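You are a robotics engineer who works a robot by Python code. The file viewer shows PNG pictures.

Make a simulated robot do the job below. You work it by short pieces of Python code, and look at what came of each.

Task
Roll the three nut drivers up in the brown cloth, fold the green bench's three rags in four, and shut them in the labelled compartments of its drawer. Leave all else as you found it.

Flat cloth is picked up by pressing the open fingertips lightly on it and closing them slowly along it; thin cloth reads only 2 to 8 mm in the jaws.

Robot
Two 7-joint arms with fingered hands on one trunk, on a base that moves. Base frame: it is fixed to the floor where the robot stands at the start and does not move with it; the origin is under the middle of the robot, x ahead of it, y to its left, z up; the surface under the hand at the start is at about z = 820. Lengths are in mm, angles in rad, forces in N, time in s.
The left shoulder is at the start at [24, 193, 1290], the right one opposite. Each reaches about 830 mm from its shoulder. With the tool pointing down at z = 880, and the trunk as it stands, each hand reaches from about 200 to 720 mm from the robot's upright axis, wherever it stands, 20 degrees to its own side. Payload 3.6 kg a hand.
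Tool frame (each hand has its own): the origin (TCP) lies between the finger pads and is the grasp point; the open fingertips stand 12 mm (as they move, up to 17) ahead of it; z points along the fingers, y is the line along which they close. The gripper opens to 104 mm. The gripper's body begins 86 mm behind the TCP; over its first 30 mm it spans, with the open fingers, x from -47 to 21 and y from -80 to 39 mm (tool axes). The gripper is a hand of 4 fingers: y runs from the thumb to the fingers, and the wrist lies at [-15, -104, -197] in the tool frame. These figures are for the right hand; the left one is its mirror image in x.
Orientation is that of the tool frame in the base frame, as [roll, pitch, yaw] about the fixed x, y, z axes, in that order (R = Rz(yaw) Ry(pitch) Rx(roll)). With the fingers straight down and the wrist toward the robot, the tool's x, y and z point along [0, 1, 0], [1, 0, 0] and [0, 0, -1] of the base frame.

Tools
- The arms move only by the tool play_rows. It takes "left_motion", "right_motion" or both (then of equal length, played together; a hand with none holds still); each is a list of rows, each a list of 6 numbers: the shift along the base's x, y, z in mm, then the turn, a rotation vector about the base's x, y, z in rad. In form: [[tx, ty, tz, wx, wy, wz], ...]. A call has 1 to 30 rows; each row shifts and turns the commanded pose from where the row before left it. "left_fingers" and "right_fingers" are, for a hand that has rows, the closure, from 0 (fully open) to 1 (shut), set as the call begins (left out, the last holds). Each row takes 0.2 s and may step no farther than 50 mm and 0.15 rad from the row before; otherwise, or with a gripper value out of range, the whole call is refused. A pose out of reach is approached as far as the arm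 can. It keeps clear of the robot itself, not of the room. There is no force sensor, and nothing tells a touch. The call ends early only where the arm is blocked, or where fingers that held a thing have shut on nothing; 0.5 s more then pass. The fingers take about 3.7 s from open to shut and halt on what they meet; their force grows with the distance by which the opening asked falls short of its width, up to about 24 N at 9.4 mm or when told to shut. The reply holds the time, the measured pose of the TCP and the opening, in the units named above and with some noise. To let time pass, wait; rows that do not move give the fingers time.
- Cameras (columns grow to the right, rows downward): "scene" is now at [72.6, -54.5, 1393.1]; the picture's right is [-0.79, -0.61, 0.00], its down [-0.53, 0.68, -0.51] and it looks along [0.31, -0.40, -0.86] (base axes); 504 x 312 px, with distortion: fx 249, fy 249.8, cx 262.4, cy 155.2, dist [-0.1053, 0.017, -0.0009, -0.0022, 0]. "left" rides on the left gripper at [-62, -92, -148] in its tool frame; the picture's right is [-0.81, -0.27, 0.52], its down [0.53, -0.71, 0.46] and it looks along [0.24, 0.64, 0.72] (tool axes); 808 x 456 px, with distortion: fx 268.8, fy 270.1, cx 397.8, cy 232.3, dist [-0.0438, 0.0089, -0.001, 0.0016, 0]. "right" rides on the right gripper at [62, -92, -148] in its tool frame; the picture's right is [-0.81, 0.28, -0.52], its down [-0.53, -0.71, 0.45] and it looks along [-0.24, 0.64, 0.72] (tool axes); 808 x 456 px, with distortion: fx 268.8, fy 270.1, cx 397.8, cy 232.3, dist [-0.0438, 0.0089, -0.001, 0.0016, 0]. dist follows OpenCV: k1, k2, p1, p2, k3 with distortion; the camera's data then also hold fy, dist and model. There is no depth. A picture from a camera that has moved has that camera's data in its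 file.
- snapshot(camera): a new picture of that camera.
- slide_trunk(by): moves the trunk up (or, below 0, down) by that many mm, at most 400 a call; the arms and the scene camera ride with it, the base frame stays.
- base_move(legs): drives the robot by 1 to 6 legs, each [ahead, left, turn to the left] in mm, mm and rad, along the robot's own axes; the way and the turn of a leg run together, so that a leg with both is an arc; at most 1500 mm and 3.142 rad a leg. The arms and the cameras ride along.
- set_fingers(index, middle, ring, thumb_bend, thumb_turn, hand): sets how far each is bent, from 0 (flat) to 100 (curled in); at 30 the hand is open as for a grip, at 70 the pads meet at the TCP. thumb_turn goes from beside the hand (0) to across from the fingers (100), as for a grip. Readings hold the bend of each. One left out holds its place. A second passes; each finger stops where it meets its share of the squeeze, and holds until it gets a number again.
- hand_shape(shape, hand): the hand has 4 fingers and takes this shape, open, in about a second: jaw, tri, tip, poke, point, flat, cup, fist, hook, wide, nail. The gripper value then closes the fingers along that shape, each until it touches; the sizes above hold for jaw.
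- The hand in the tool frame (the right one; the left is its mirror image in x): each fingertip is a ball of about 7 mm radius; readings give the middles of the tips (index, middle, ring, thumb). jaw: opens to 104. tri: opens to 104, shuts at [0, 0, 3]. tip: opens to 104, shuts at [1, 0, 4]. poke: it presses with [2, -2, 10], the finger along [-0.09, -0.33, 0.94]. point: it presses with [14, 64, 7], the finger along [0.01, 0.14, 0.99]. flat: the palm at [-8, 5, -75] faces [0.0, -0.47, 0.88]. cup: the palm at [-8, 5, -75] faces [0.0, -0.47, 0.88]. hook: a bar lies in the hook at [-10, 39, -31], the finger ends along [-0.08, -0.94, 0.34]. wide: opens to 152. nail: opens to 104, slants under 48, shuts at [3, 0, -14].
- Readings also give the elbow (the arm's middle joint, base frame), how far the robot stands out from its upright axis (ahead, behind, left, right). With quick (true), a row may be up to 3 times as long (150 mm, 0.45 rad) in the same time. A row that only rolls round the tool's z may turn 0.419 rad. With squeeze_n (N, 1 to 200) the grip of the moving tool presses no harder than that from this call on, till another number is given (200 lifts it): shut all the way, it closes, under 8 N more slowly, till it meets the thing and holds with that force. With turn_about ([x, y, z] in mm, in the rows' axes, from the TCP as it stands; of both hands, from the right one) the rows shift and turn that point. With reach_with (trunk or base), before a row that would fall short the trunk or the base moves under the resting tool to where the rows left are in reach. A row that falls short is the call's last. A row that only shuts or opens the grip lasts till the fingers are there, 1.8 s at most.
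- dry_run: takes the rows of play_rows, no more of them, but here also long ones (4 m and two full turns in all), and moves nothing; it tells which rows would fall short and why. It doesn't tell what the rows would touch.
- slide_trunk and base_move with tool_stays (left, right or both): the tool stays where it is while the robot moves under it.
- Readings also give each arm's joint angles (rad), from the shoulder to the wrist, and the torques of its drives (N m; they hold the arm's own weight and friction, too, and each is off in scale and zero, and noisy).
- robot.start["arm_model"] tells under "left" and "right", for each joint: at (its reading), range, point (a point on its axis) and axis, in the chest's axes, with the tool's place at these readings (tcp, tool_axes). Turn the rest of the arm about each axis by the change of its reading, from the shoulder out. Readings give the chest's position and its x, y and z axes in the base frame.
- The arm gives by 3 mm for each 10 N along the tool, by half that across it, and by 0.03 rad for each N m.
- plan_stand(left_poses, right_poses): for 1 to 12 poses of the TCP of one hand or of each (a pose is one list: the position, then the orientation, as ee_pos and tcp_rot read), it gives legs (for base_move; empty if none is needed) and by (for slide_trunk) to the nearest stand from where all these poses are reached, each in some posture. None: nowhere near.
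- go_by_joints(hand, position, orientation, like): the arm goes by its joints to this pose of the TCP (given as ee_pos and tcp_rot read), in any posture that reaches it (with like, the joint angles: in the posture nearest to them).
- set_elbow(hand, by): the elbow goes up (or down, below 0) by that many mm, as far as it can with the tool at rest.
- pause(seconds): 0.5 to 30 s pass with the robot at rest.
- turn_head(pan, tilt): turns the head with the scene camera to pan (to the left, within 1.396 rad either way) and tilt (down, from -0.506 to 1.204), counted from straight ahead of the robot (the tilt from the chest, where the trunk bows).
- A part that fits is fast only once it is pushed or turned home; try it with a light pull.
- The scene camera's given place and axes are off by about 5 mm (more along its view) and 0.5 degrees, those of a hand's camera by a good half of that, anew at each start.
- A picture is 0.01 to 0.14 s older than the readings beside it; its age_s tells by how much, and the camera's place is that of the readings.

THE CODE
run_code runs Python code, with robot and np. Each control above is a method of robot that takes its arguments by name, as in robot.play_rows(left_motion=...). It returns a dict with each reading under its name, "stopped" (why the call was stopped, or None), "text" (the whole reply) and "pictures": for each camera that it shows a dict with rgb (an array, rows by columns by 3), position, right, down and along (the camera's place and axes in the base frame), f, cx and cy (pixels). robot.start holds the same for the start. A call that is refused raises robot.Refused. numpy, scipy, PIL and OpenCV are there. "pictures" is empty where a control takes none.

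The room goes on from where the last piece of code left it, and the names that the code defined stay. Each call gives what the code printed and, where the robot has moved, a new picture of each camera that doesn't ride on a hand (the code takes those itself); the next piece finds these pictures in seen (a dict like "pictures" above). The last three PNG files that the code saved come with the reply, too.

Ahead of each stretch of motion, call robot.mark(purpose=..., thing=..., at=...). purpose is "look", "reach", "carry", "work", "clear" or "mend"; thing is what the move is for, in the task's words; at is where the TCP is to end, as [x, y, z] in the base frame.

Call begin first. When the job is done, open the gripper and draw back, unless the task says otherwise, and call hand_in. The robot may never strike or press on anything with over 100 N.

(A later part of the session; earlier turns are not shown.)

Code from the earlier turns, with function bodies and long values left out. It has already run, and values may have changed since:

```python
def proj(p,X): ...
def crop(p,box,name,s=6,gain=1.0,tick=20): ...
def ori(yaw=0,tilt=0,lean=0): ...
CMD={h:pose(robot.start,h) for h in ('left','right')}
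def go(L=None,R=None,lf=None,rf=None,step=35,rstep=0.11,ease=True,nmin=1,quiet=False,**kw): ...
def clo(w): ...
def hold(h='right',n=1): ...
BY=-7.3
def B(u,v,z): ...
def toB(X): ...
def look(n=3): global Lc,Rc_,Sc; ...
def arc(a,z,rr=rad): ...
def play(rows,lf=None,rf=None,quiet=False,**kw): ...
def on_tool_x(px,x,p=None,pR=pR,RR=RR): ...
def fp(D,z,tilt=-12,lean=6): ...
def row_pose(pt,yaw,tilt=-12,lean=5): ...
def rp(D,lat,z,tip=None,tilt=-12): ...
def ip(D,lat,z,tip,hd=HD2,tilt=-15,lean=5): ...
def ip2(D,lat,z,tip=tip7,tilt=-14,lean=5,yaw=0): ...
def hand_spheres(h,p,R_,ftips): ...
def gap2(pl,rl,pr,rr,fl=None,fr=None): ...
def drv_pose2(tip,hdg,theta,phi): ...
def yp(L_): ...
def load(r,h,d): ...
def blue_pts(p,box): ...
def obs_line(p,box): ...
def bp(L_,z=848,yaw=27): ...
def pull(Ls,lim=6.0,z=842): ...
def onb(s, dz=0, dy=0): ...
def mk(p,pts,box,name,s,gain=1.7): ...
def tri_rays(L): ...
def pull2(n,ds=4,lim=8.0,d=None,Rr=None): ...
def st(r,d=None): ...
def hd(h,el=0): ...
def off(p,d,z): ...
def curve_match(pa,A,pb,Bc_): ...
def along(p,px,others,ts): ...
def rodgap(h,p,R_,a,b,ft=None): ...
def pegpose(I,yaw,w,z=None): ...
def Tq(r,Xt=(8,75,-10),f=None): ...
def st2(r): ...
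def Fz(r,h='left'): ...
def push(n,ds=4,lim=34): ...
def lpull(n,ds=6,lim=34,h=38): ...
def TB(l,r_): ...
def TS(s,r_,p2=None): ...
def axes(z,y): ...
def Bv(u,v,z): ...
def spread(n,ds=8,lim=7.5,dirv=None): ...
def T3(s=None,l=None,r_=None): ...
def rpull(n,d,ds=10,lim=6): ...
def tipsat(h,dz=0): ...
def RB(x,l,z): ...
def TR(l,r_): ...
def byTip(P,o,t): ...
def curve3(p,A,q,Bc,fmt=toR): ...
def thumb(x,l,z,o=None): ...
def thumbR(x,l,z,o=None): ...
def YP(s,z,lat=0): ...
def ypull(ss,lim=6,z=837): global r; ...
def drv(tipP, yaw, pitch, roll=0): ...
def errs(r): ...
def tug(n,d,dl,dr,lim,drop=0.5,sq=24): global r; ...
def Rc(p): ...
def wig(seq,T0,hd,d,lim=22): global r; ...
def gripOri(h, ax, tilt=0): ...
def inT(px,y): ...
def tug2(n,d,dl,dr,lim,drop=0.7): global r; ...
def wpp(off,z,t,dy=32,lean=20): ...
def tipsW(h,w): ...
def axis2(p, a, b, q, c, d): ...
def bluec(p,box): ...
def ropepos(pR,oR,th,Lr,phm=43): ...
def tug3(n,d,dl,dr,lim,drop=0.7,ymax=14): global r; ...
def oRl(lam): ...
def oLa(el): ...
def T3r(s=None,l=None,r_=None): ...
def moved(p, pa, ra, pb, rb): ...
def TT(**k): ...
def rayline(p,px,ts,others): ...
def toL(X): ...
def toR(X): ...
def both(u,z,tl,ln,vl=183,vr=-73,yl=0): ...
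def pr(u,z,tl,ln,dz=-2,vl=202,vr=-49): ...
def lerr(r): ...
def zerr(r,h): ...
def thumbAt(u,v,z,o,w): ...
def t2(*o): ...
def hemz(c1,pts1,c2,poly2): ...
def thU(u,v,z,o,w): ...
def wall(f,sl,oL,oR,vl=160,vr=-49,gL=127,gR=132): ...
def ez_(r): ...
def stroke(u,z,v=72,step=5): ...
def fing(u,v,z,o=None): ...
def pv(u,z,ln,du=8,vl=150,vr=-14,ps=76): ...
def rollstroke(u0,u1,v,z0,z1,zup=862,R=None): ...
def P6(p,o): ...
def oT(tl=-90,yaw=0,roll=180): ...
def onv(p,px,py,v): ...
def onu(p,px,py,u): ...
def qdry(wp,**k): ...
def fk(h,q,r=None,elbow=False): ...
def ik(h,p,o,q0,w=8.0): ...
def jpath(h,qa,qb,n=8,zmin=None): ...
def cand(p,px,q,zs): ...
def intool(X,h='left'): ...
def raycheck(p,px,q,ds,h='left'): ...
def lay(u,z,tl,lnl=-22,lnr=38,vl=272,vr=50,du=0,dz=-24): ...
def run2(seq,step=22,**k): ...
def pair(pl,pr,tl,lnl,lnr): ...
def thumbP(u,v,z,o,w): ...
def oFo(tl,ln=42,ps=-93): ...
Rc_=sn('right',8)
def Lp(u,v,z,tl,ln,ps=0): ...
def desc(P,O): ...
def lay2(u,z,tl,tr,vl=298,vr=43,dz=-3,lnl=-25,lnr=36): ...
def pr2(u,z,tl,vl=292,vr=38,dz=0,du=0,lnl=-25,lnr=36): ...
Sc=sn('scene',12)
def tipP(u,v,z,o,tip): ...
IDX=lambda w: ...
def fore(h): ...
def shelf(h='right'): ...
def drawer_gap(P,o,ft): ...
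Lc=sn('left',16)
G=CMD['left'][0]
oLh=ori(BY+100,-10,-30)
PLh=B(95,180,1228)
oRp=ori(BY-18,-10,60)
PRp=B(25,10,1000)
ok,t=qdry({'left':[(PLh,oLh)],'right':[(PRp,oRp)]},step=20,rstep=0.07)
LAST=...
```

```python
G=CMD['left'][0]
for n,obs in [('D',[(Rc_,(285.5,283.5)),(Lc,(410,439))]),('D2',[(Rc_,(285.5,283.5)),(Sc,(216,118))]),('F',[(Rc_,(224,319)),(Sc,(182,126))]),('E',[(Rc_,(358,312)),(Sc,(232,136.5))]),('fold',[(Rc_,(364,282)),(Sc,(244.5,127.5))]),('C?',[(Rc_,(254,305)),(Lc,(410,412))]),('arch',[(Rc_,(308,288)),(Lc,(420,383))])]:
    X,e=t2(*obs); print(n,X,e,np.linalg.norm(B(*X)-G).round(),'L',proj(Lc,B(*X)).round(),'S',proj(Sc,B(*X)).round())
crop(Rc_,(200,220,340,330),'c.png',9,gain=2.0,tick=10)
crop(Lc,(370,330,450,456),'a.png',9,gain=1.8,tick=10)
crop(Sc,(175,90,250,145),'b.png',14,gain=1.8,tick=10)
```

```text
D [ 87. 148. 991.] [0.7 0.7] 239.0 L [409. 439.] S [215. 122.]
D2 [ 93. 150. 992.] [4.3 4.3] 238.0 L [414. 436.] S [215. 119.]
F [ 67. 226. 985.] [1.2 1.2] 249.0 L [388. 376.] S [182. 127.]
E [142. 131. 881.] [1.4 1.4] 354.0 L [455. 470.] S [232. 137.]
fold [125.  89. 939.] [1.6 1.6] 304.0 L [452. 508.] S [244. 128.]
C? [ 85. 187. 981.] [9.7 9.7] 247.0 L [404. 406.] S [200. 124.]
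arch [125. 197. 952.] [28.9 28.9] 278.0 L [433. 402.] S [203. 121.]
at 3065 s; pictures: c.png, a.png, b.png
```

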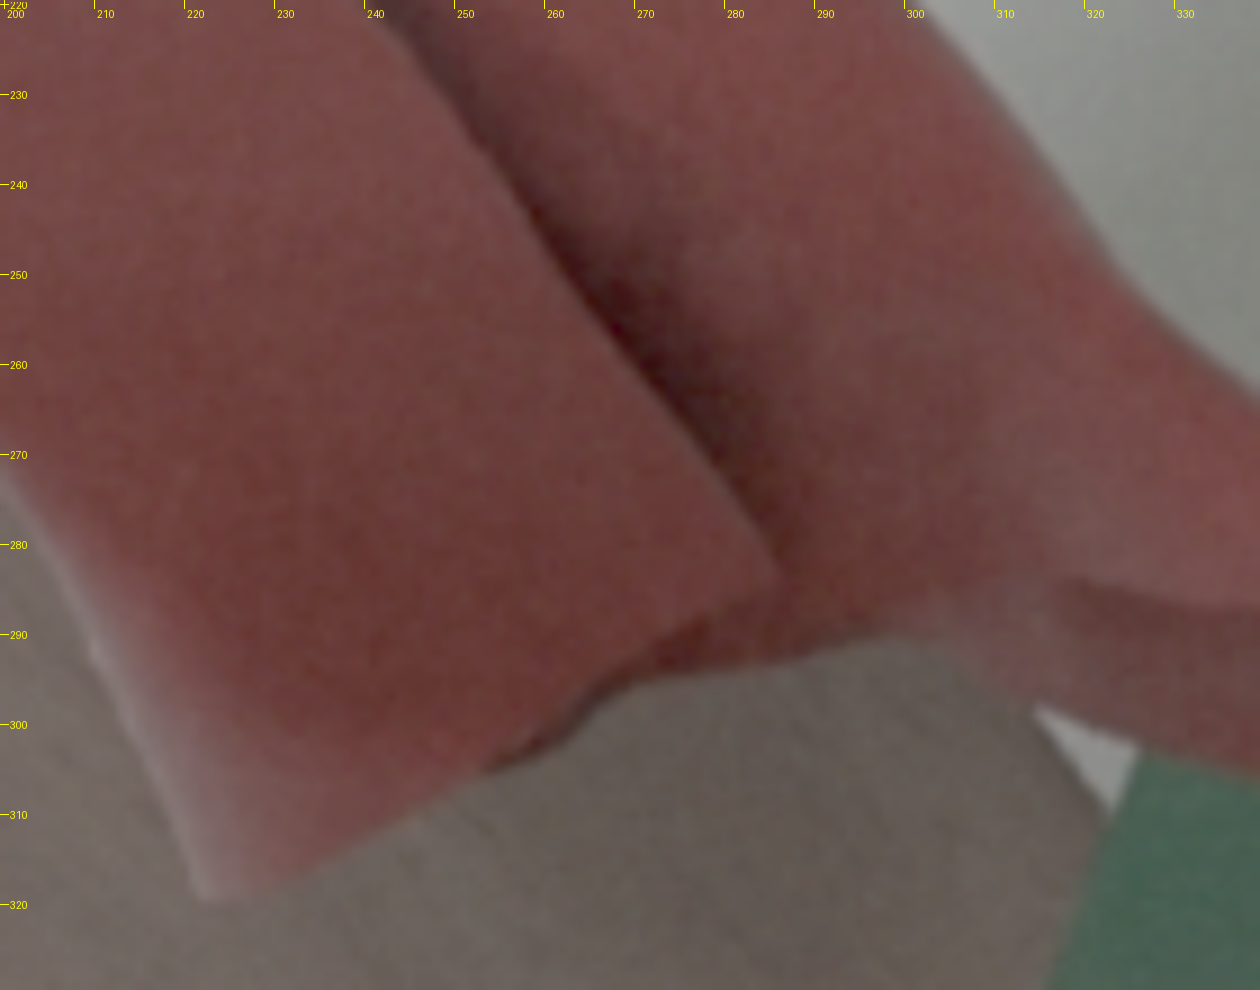

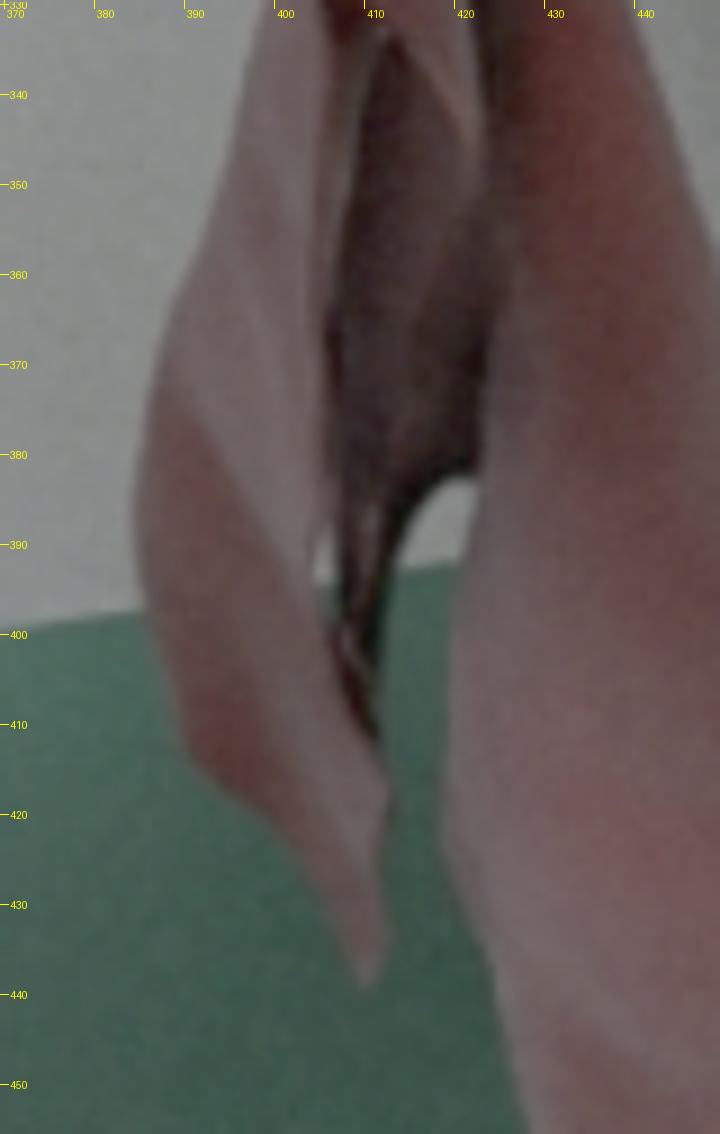

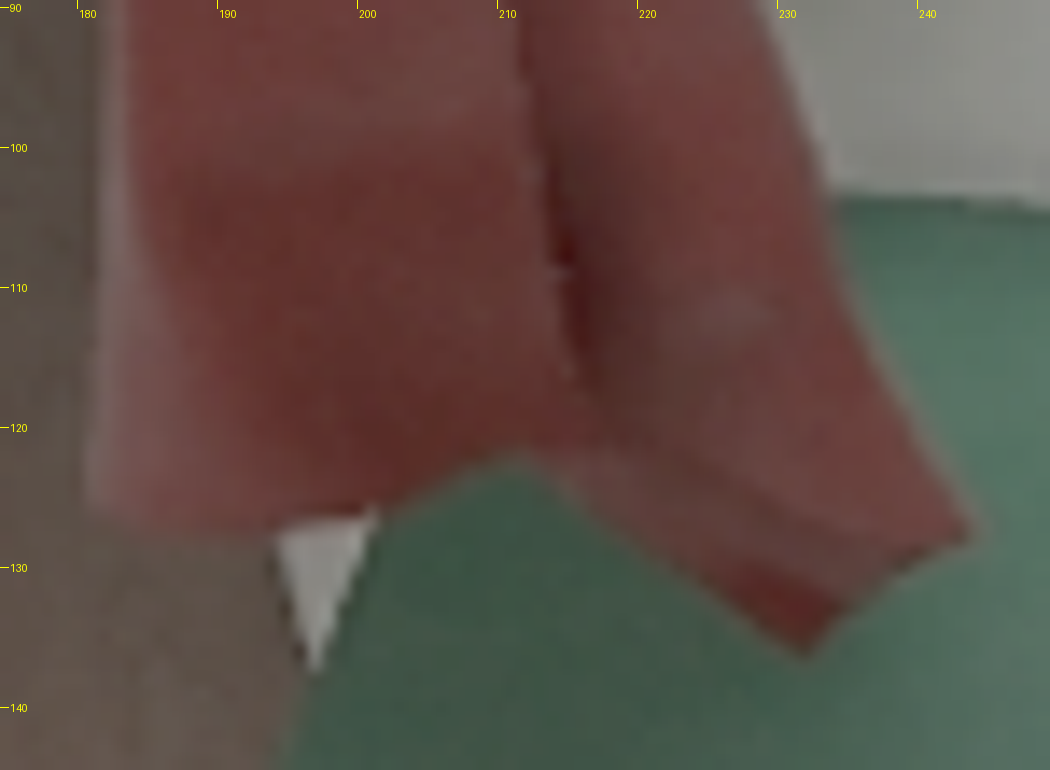

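```python
oRq=ori(BY-14,-8,76); PRq=B(84,159,1003)
pre=PRq-oRq.apply([0,0,38])
ok,t=qdry({'right':[(pre,oRq),(PRq,oRq)]},step=15); print(ok,t,toB(pre).round(),toB(pre+oRq.apply([-15,-104,-197])).round(),gap2(*CMD['left'],PRq,oRq))
if ok:
    robot.mark(purpose='reach',thing='red rag',at=PRq.tolist())
    r=go(R=[(B(45,75,1010),ori(BY-16,-9,70)),(pre,oRq)],step=15,rf=clo(26))
    look(5)
    print(proj(Rc_,B(87,148,991)),proj(Lc,B(87,148,991)))
    crop(Rc_,(300,200,460,360),'c.png',7,gain=1.9,tick=10)
    crop(Lc,(370,350,480,456),'a.png',8,gain=1.7,tick=10)
```

```text
True every row is in reach [  74.  124. 1012.] [ -78.  -39. 1030.] (np.float64(181.9), 10, 28)
right pos [ 576.1  101.4 1013.6] err [-0.7  0.9  1.5] rerr [-0.3  0.  -0.1] w 27.7 bend [60.0, 60.0, 60.0, 59.0, 100.0] elbow [164.0, -193.0, 981.0]
["right joints allow a turn about the tool's z of: [0.873, -5.411]"]
[397.59652203 299.7371716 ] [409.52477955 438.95405984]
at 3067 s; pictures: scene, c.png, a.png
```

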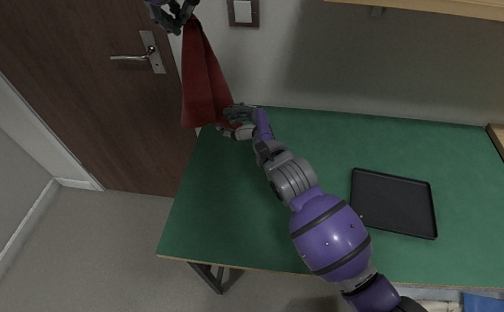

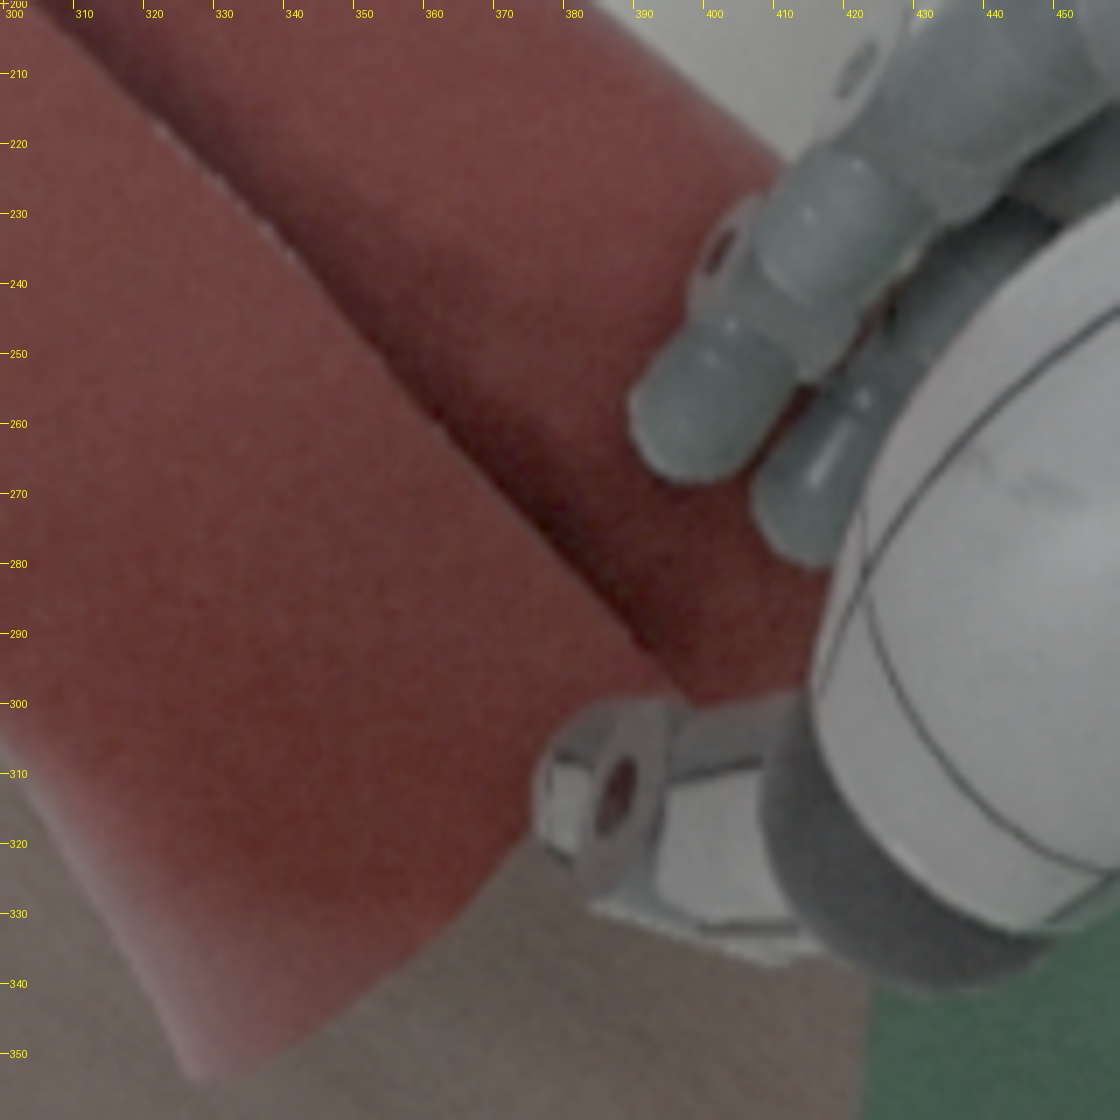

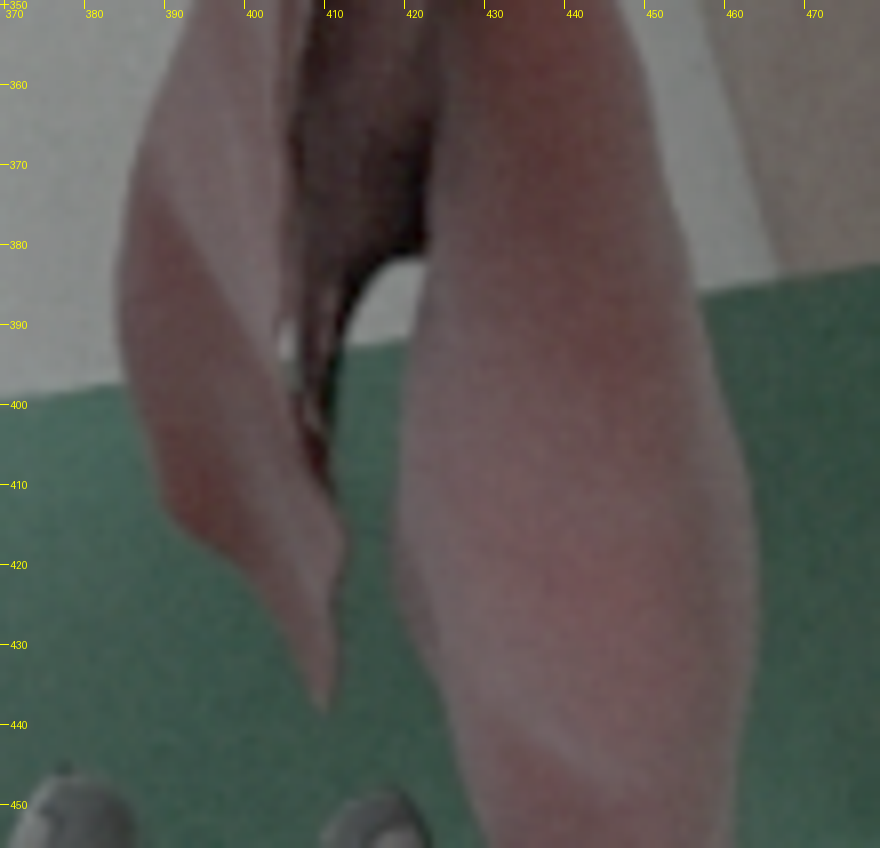

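```python
PRq=B(84,160,1001.5)
r=go(R=[(B(81,146,1005),oRq),(PRq,oRq)],step=9)
look(2)
crop(Lc,(370,370,480,456),'a.png',8,gain=1.7,tick=10)
r=play(hold('right',7),rf=1,squeeze_n=20)
look(4)
crop(Rc_,(300,200,460,360),'c.png',6,gain=1.9,tick=10)
crop(Lc,(370,370,480,456),'b.png',8,gain=1.7,tick=10)
```

```text
right pos [ 591.   136.3 1003. ] err [-0.5  0.9  1.5] rerr [-0.3  0.  -0.2] w 27.7 bend [60.0, 60.0, 60.0, 59.0, 100.0] elbow [180.0, -165.0, 987.0]
["right joints allow a turn about the tool's z of: [0.698, -5.411]"]
right pos [ 590.9  136.3 1003.1] err [-0.6  0.9  1.6] rerr [-0.3  0.  -0.2] w 0.0 bend [69.0, 71.0, 72.0, 70.0, 100.0] elbow [180.0, -165.0, 987.0]
["right joints allow a turn about the tool's z of: [0.698, -5.411]"]
at 3073 s; pictures: scene, a.png, c.png, b.png
```

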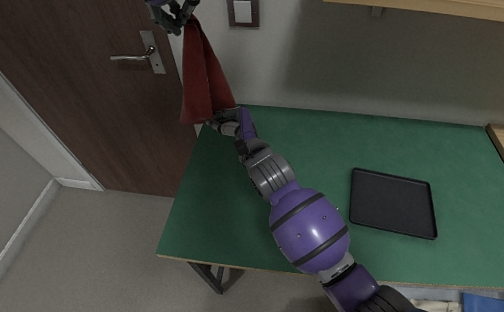

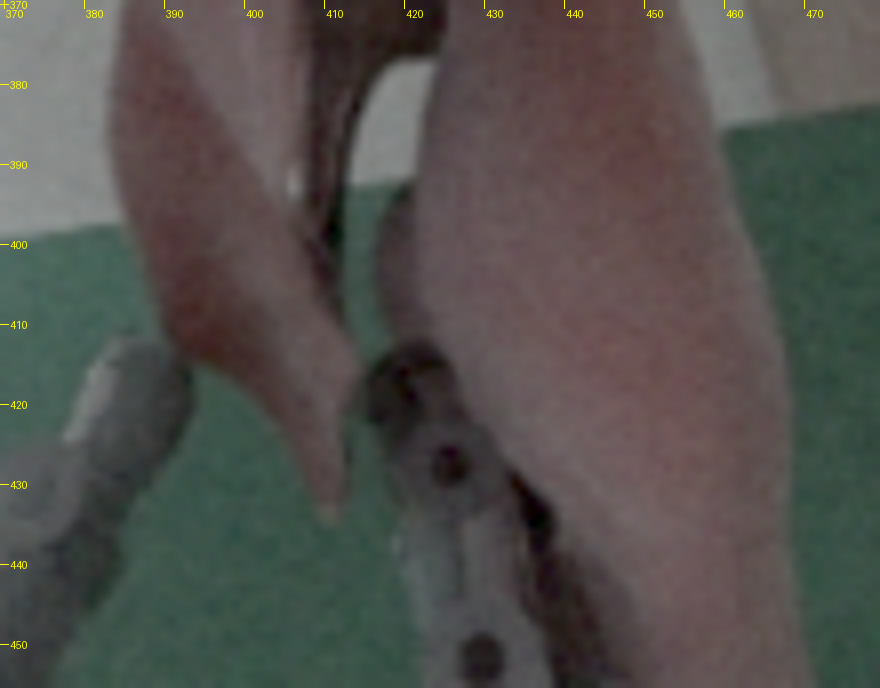

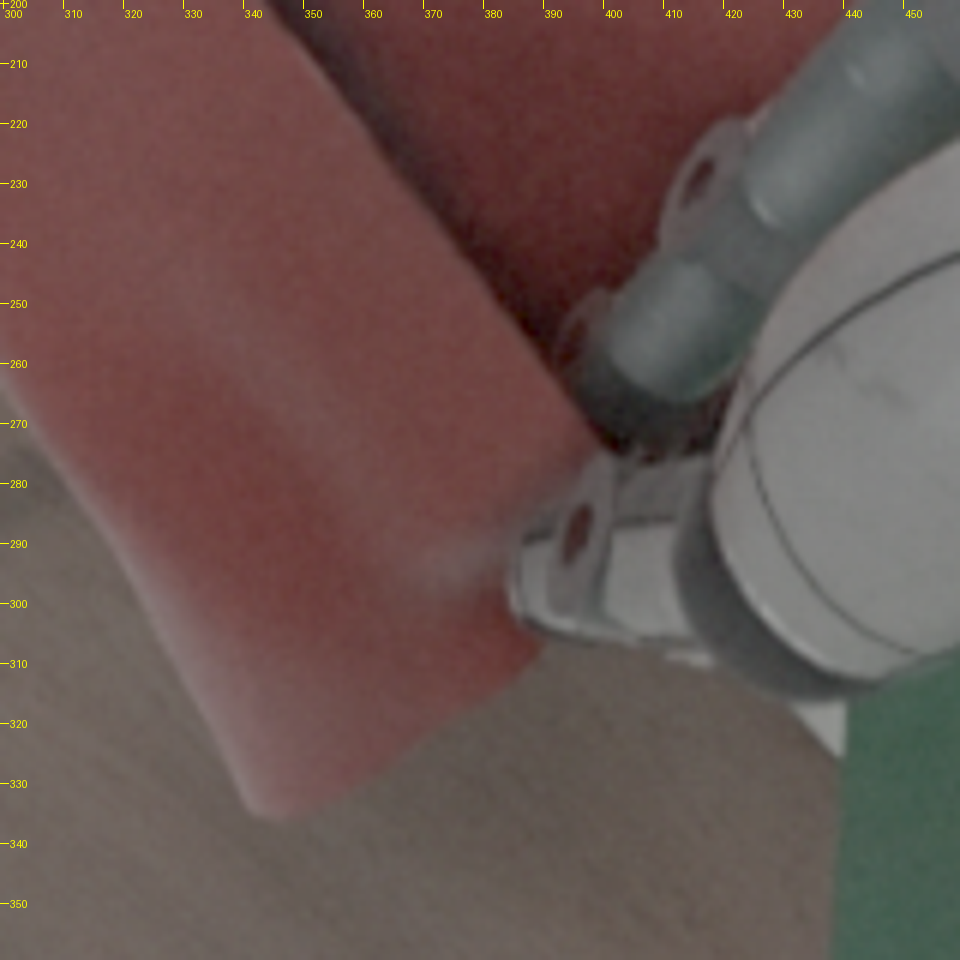

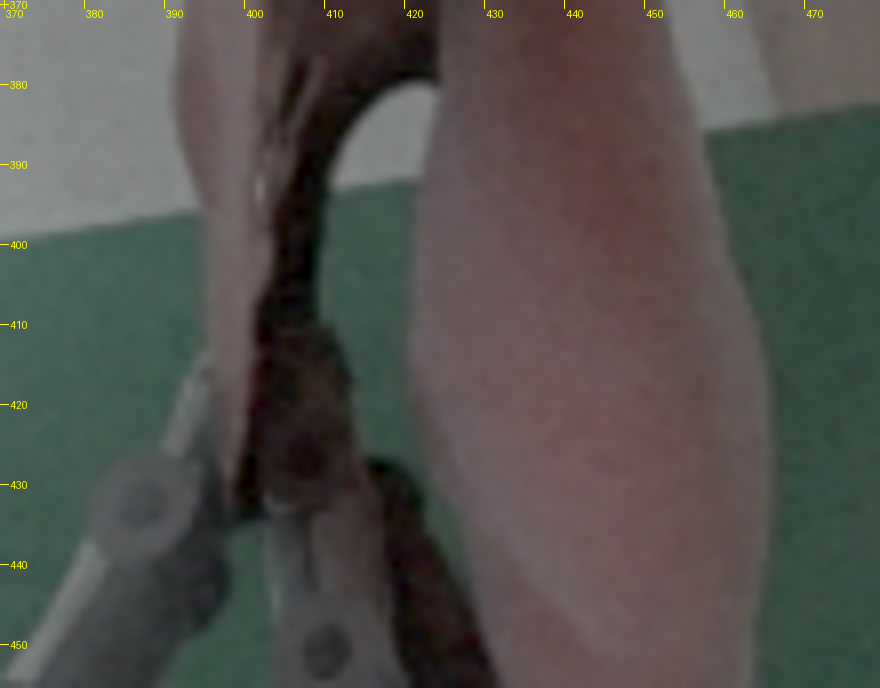

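```python
print(np.linalg.norm(CMD['left'][0]-CMD['right'][0]))
seq=[((B(85,235,1200),ori(BY+72,-12,-28)),(B(72,100,1055),ori(BY-8,-10,56))),
     ((B(60,275,1140),ori(BY+35,-18,-25)),(B(50,62,1135),ori(BY,-14,34)))]
for s in seq: print(np.linalg.norm(s[0][0]-s[1][0]).round(),gap2(*s[0],*s[1]))
robot.mark(purpose='work',thing='red rag',at=seq[-1][1][0].tolist())
r=run2(seq,step=18)
if r:
    r=robot.pause(seconds=1.0); LAST=r
    look(4)
    print(np.round(LAST['left_joint angles'],2),np.round(LAST['right_joint angles'],2))
    crop(Sc,(100,30,330,230),'b.png',5,gain=1.4)
    crop(Lc,(330,200,700,456),'a.png',3,gain=1.5)
    crop(Rc_,(100,130,480,456),'c.png',3,gain=1.5)
```

```text
227.64720512231202
199.0 (np.float64(135.5), 27, 28)
213.0 (np.float64(128.3), 28, 28)
True every row is in reach
left pos [ 582.8  253.6 1140.3] err [0.4 1.1 0.3] rerr [-0.2 -0.4  0.1] w 0.0 bend [70.0, 71.0, 72.0, 72.0, 100.0] elbow [209.0, 477.0, 1327.0]
right pos [ 544.3   44.2 1137.1] err [-1.1  1.7  2.1] rerr [-0.3  0.1 -0.3] w 0.0 bend [70.0, 71.0, 72.0, 70.0, 100.0] elbow [306.0, -262.9, 1077.0]
["left joints allow a turn about the tool's z of: [0.873, -1.745]", "right joints allow a turn about the tool's z of: [0.698, -4.189]"]
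[ 2.26  1.21 -2.13  2.18  0.53 -0.98  1.96] [ 1.    0.3  -0.74  2.15  0.28 -1.52  1.27]
at 3077 s; pictures: scene, b.png, a.png, c.png
```

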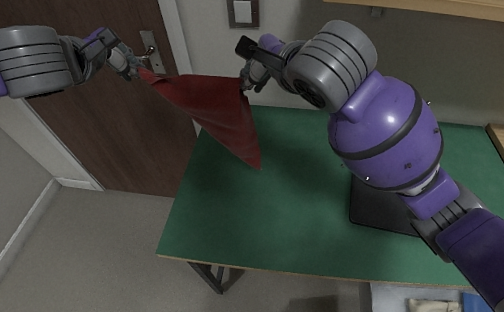

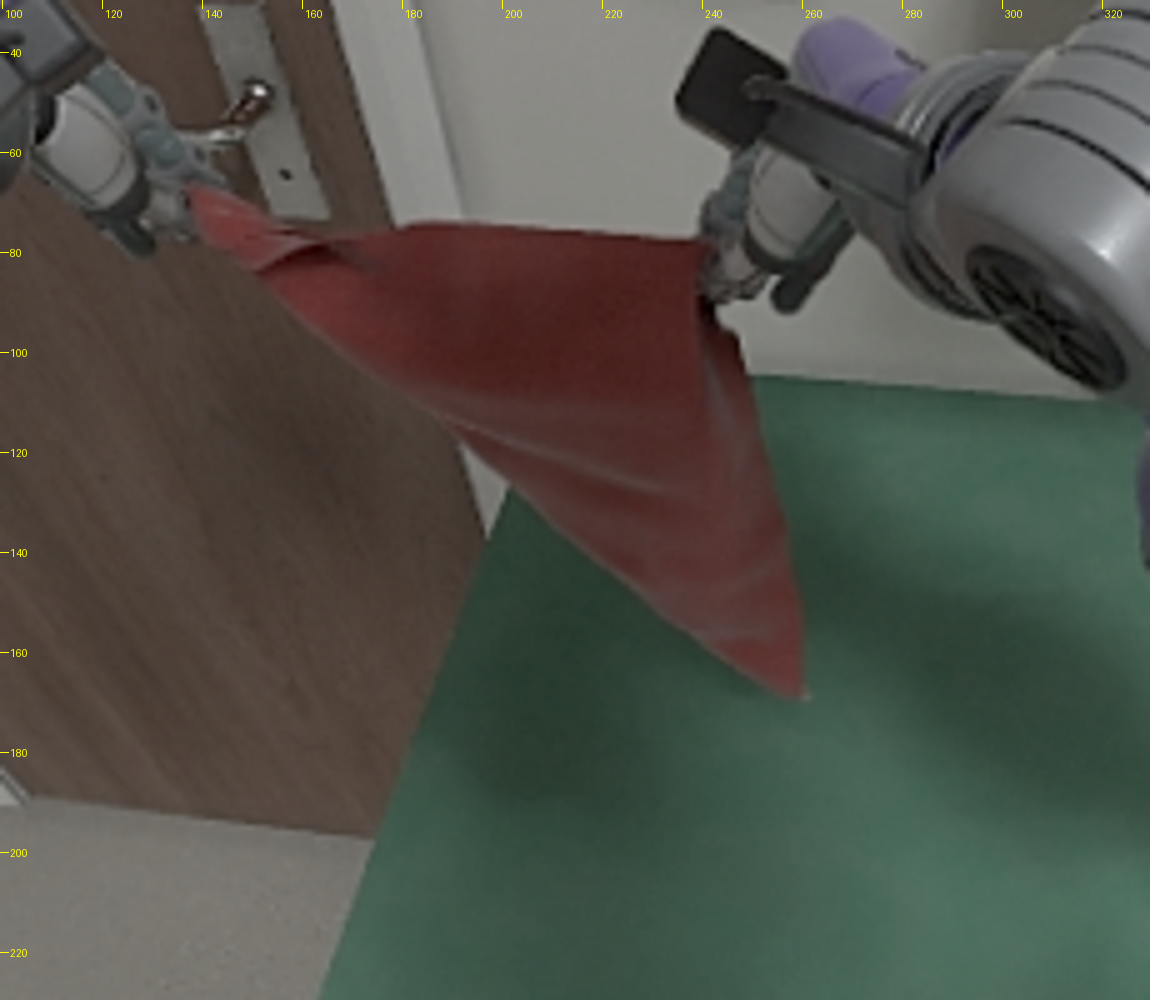

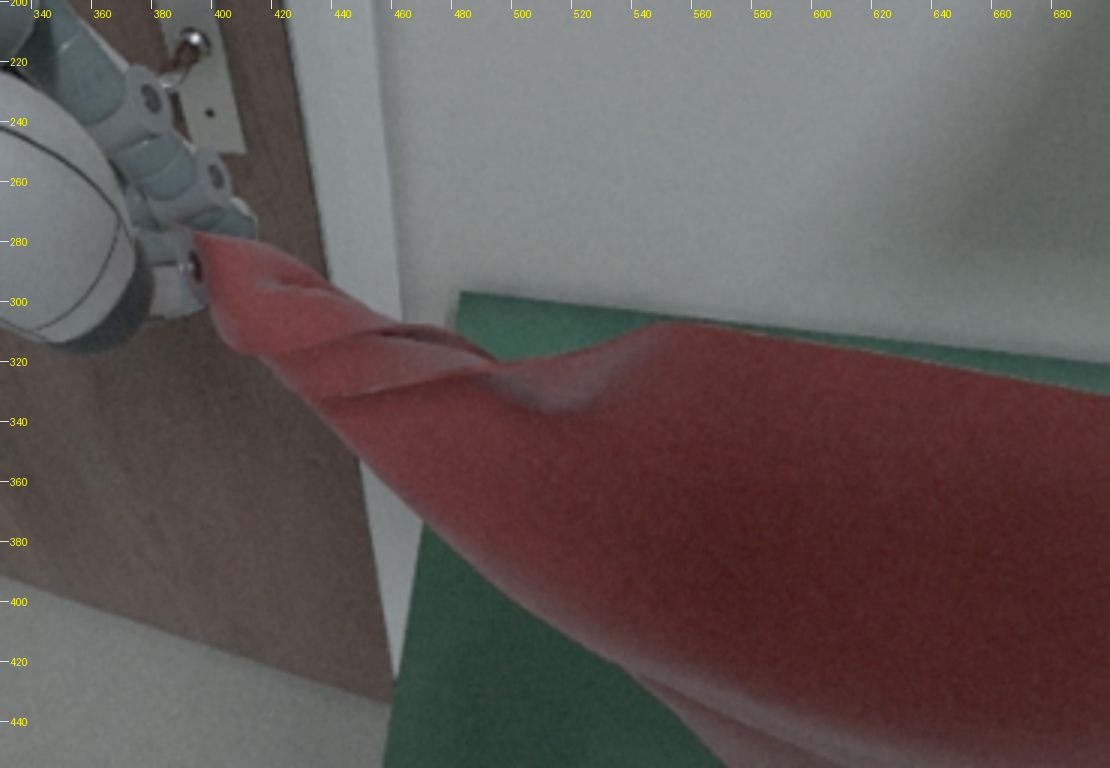

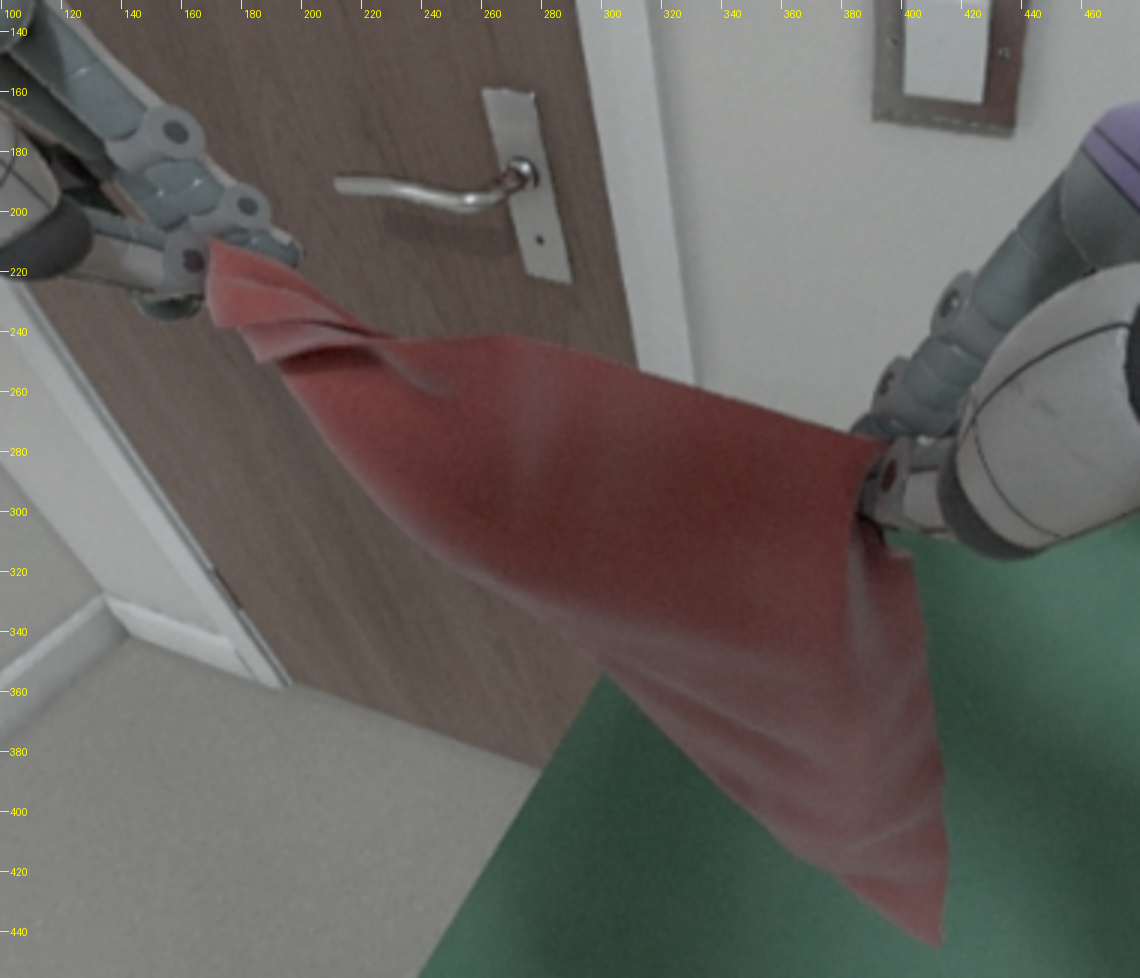

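```python
look(12)
print(proj(Lc,CMD['right'][0]),LAST['right_fingertips'])
crop(Lc,(690,270,808,420),'a.png',8,gain=1.9,tick=10)
crop(Rc_,(360,250,450,350),'c.png',11,gain=1.9,tick=10)
crop(Sc,(225,60,275,115),'b.png',16,gain=1.9,tick=10)
```

```text
[942.18884721 386.67666338] [[5.6, 4.5, 3.7], [-12.7, 0.4, 3.6], [-28.5, -0.3, 1.6], [-0.7, -5.9, 2.2]]
at 3077 s; pictures: a.png, c.png, b.png
```

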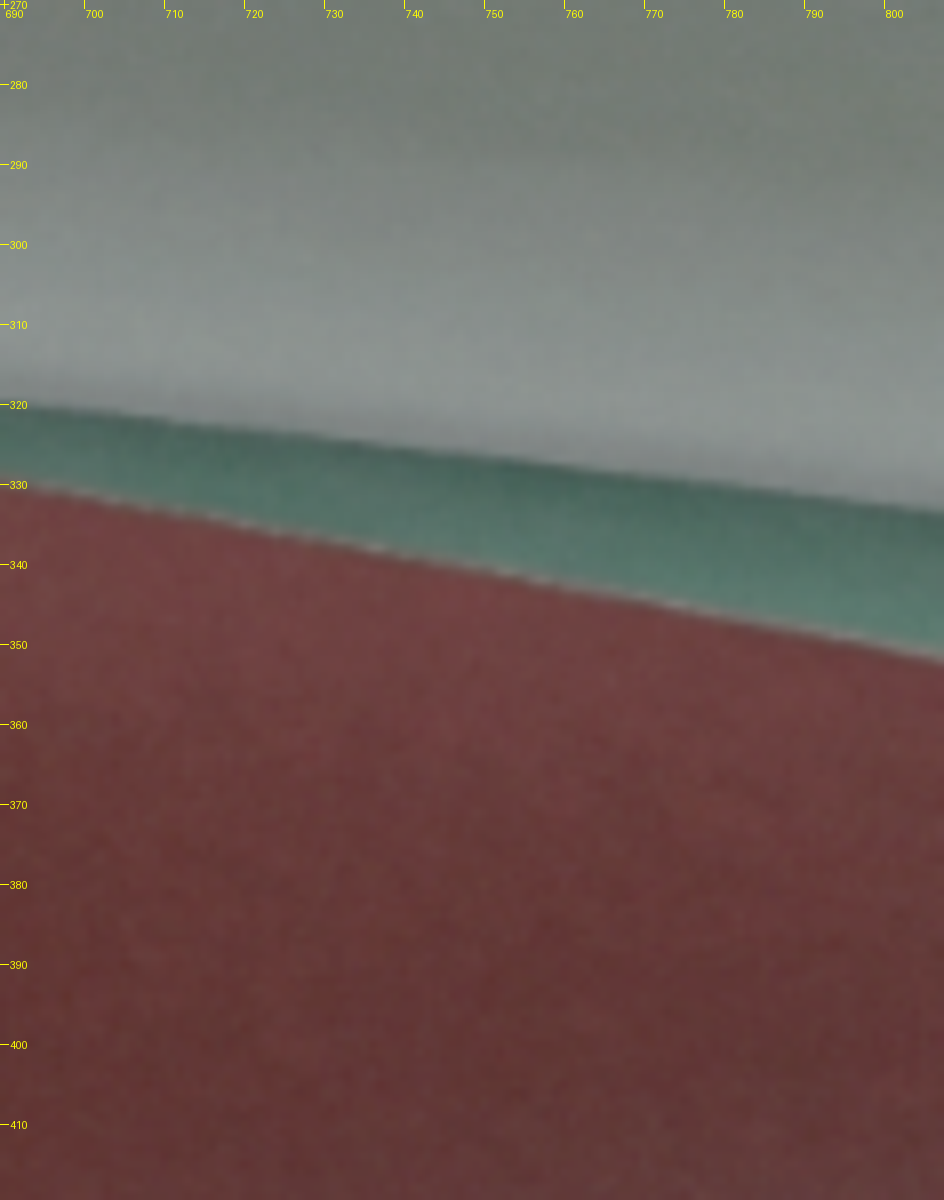

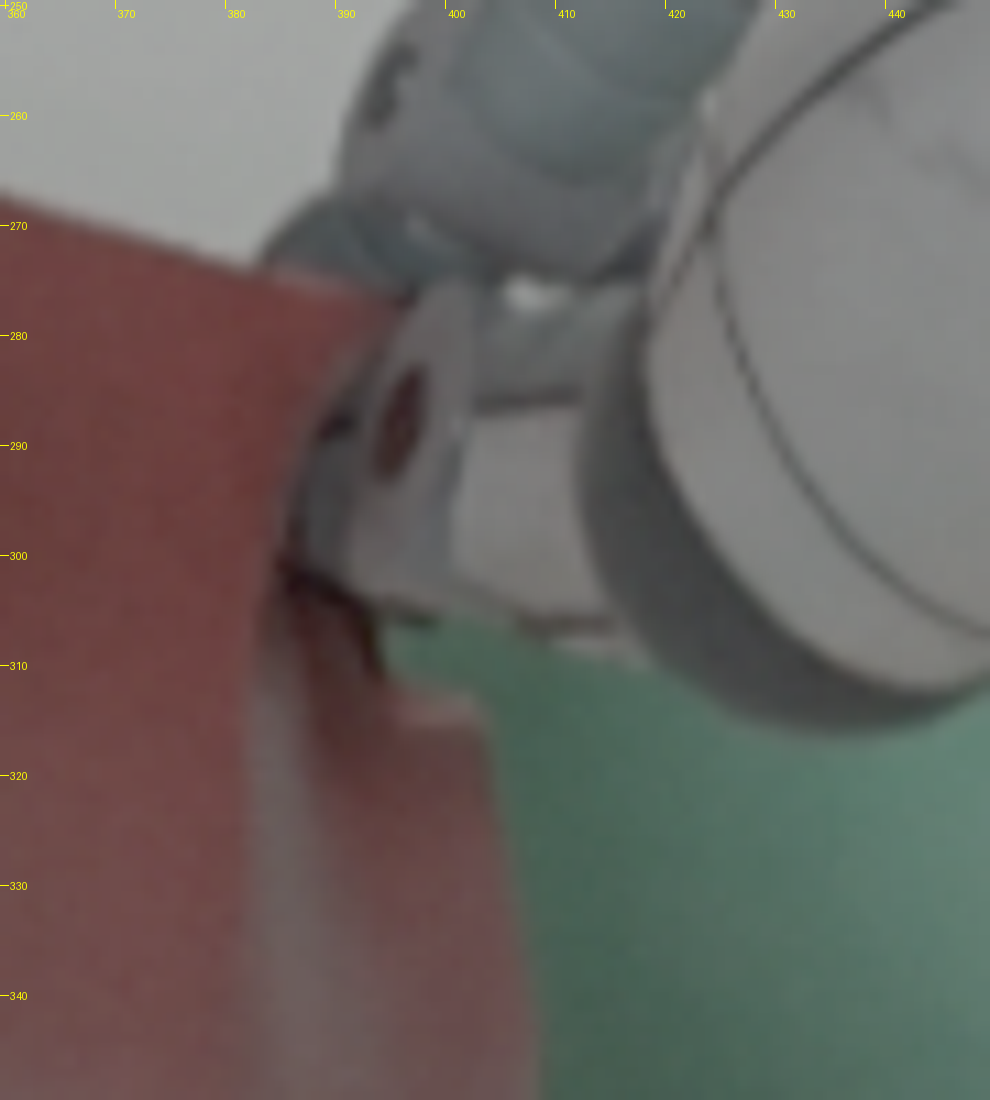

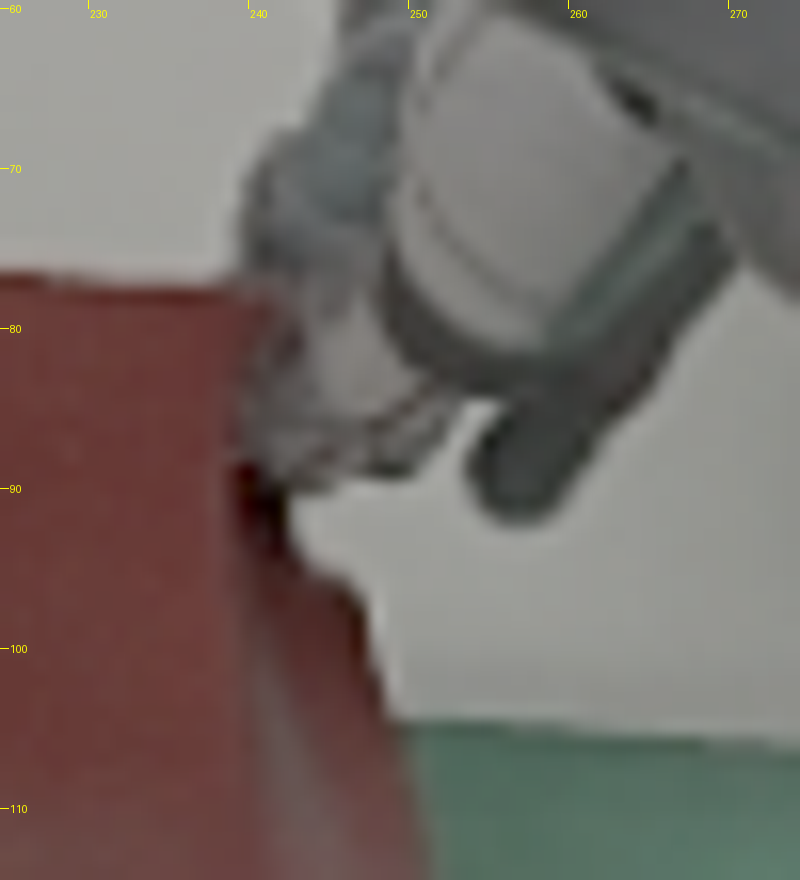

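```python
oL1=ori(BY+5,-12,-55)
seq=[((B(58,240,1075),ori(BY+20,-15,-40)),(B(48,68,1185),ori(BY,-14,22))),
     ((B(55,175,1035),oL1),(B(45,75,1218),ori(BY,-14,10)))]
for s in seq: print(np.linalg.norm(s[0][0]-s[1][0]).round(),gap2(*s[0],*s[1]))
robot.mark(purpose='mend',thing='red rag',at=seq[-1][0][0].tolist())
r=run2(seq,step=18)
if r:
    r=play(hold('left',5),lf=clo(44))
    wp=[(B(30,230,1020),ori(BY,-12,-58)),(B(-5,280,995),ori(BY-8,-12,-60))]
    ok,t=qdry({'left':wp},step=20); print(ok,t)
    if ok: r=go(L=wp,step=20)
    r=robot.pause(seconds=2.0); LAST=r
    look(5)
    print(np.round(LAST['left_joint angles'],2),np.round(LAST['right_joint angles'],2))
    crop(Sc,(130,0,330,220),'b.png',5,gain=1.5)
    crop(Lc,(330,20,680,400),'a.png',3,gain=1.6)
    crop(Rc_,(280,240,500,456),'c.png',4,gain=1.5)
```

```text
204.0 (np.float64(164.3), 28, 28)
209.0 (np.float64(176.5), 2, 0)
True every row is in reach
left pos [ 564.3  155.4 1035. ] err [-0.4  1.4 -0. ] rerr [-0.5 -0.1  0.3] w 0.0 bend [70.0, 71.0, 72.0, 72.0, 100.0] elbow [217.0, 469.0, 1219.0]
right pos [ 540.8   57.8 1219.8] err [-1.3  1.7  1.8] rerr [ 0.1 -0.3  0. ] w 0.0 bend [70.0, 71.0, 72.0, 70.0, 100.0] elbow [389.0, -216.0, 1224.0]
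["left joints allow a turn about the tool's z of: [2.094, -0.698]", "right joints allow a turn about the tool's z of: [1.745, -4.014]"]
left pos [ 564.5  155.4 1035.3] err [-0.2  1.4  0.3] rerr [-0.5 -0.2  0.3] w 44.5 bend [53.0, 53.0, 53.0, 53.0, 100.0] elbow [217.0, 469.1, 1220.0]
["left joints allow a turn about the tool's z of: [2.094, -0.698]"]
True every row is in reach
left pos [518.4 266.8 995.3] err [-0.1  1.   0.3] rerr [-0.4 -0.2  0.3] w 44.2 bend [53.0, 53.0, 53.0, 53.0, 100.0] elbow [201.0, 473.0, 1206.0]
["left joints allow a turn about the tool's z of: [0.873, -0.524]"]
[ 1.23  1.19 -1.53  1.3   0.01  0.89  2.16] [ 1.57  0.16 -1.    1.94  0.5  -1.97  1.35]
at 3088 s; pictures: scene, b.png, a.png, c.png
```

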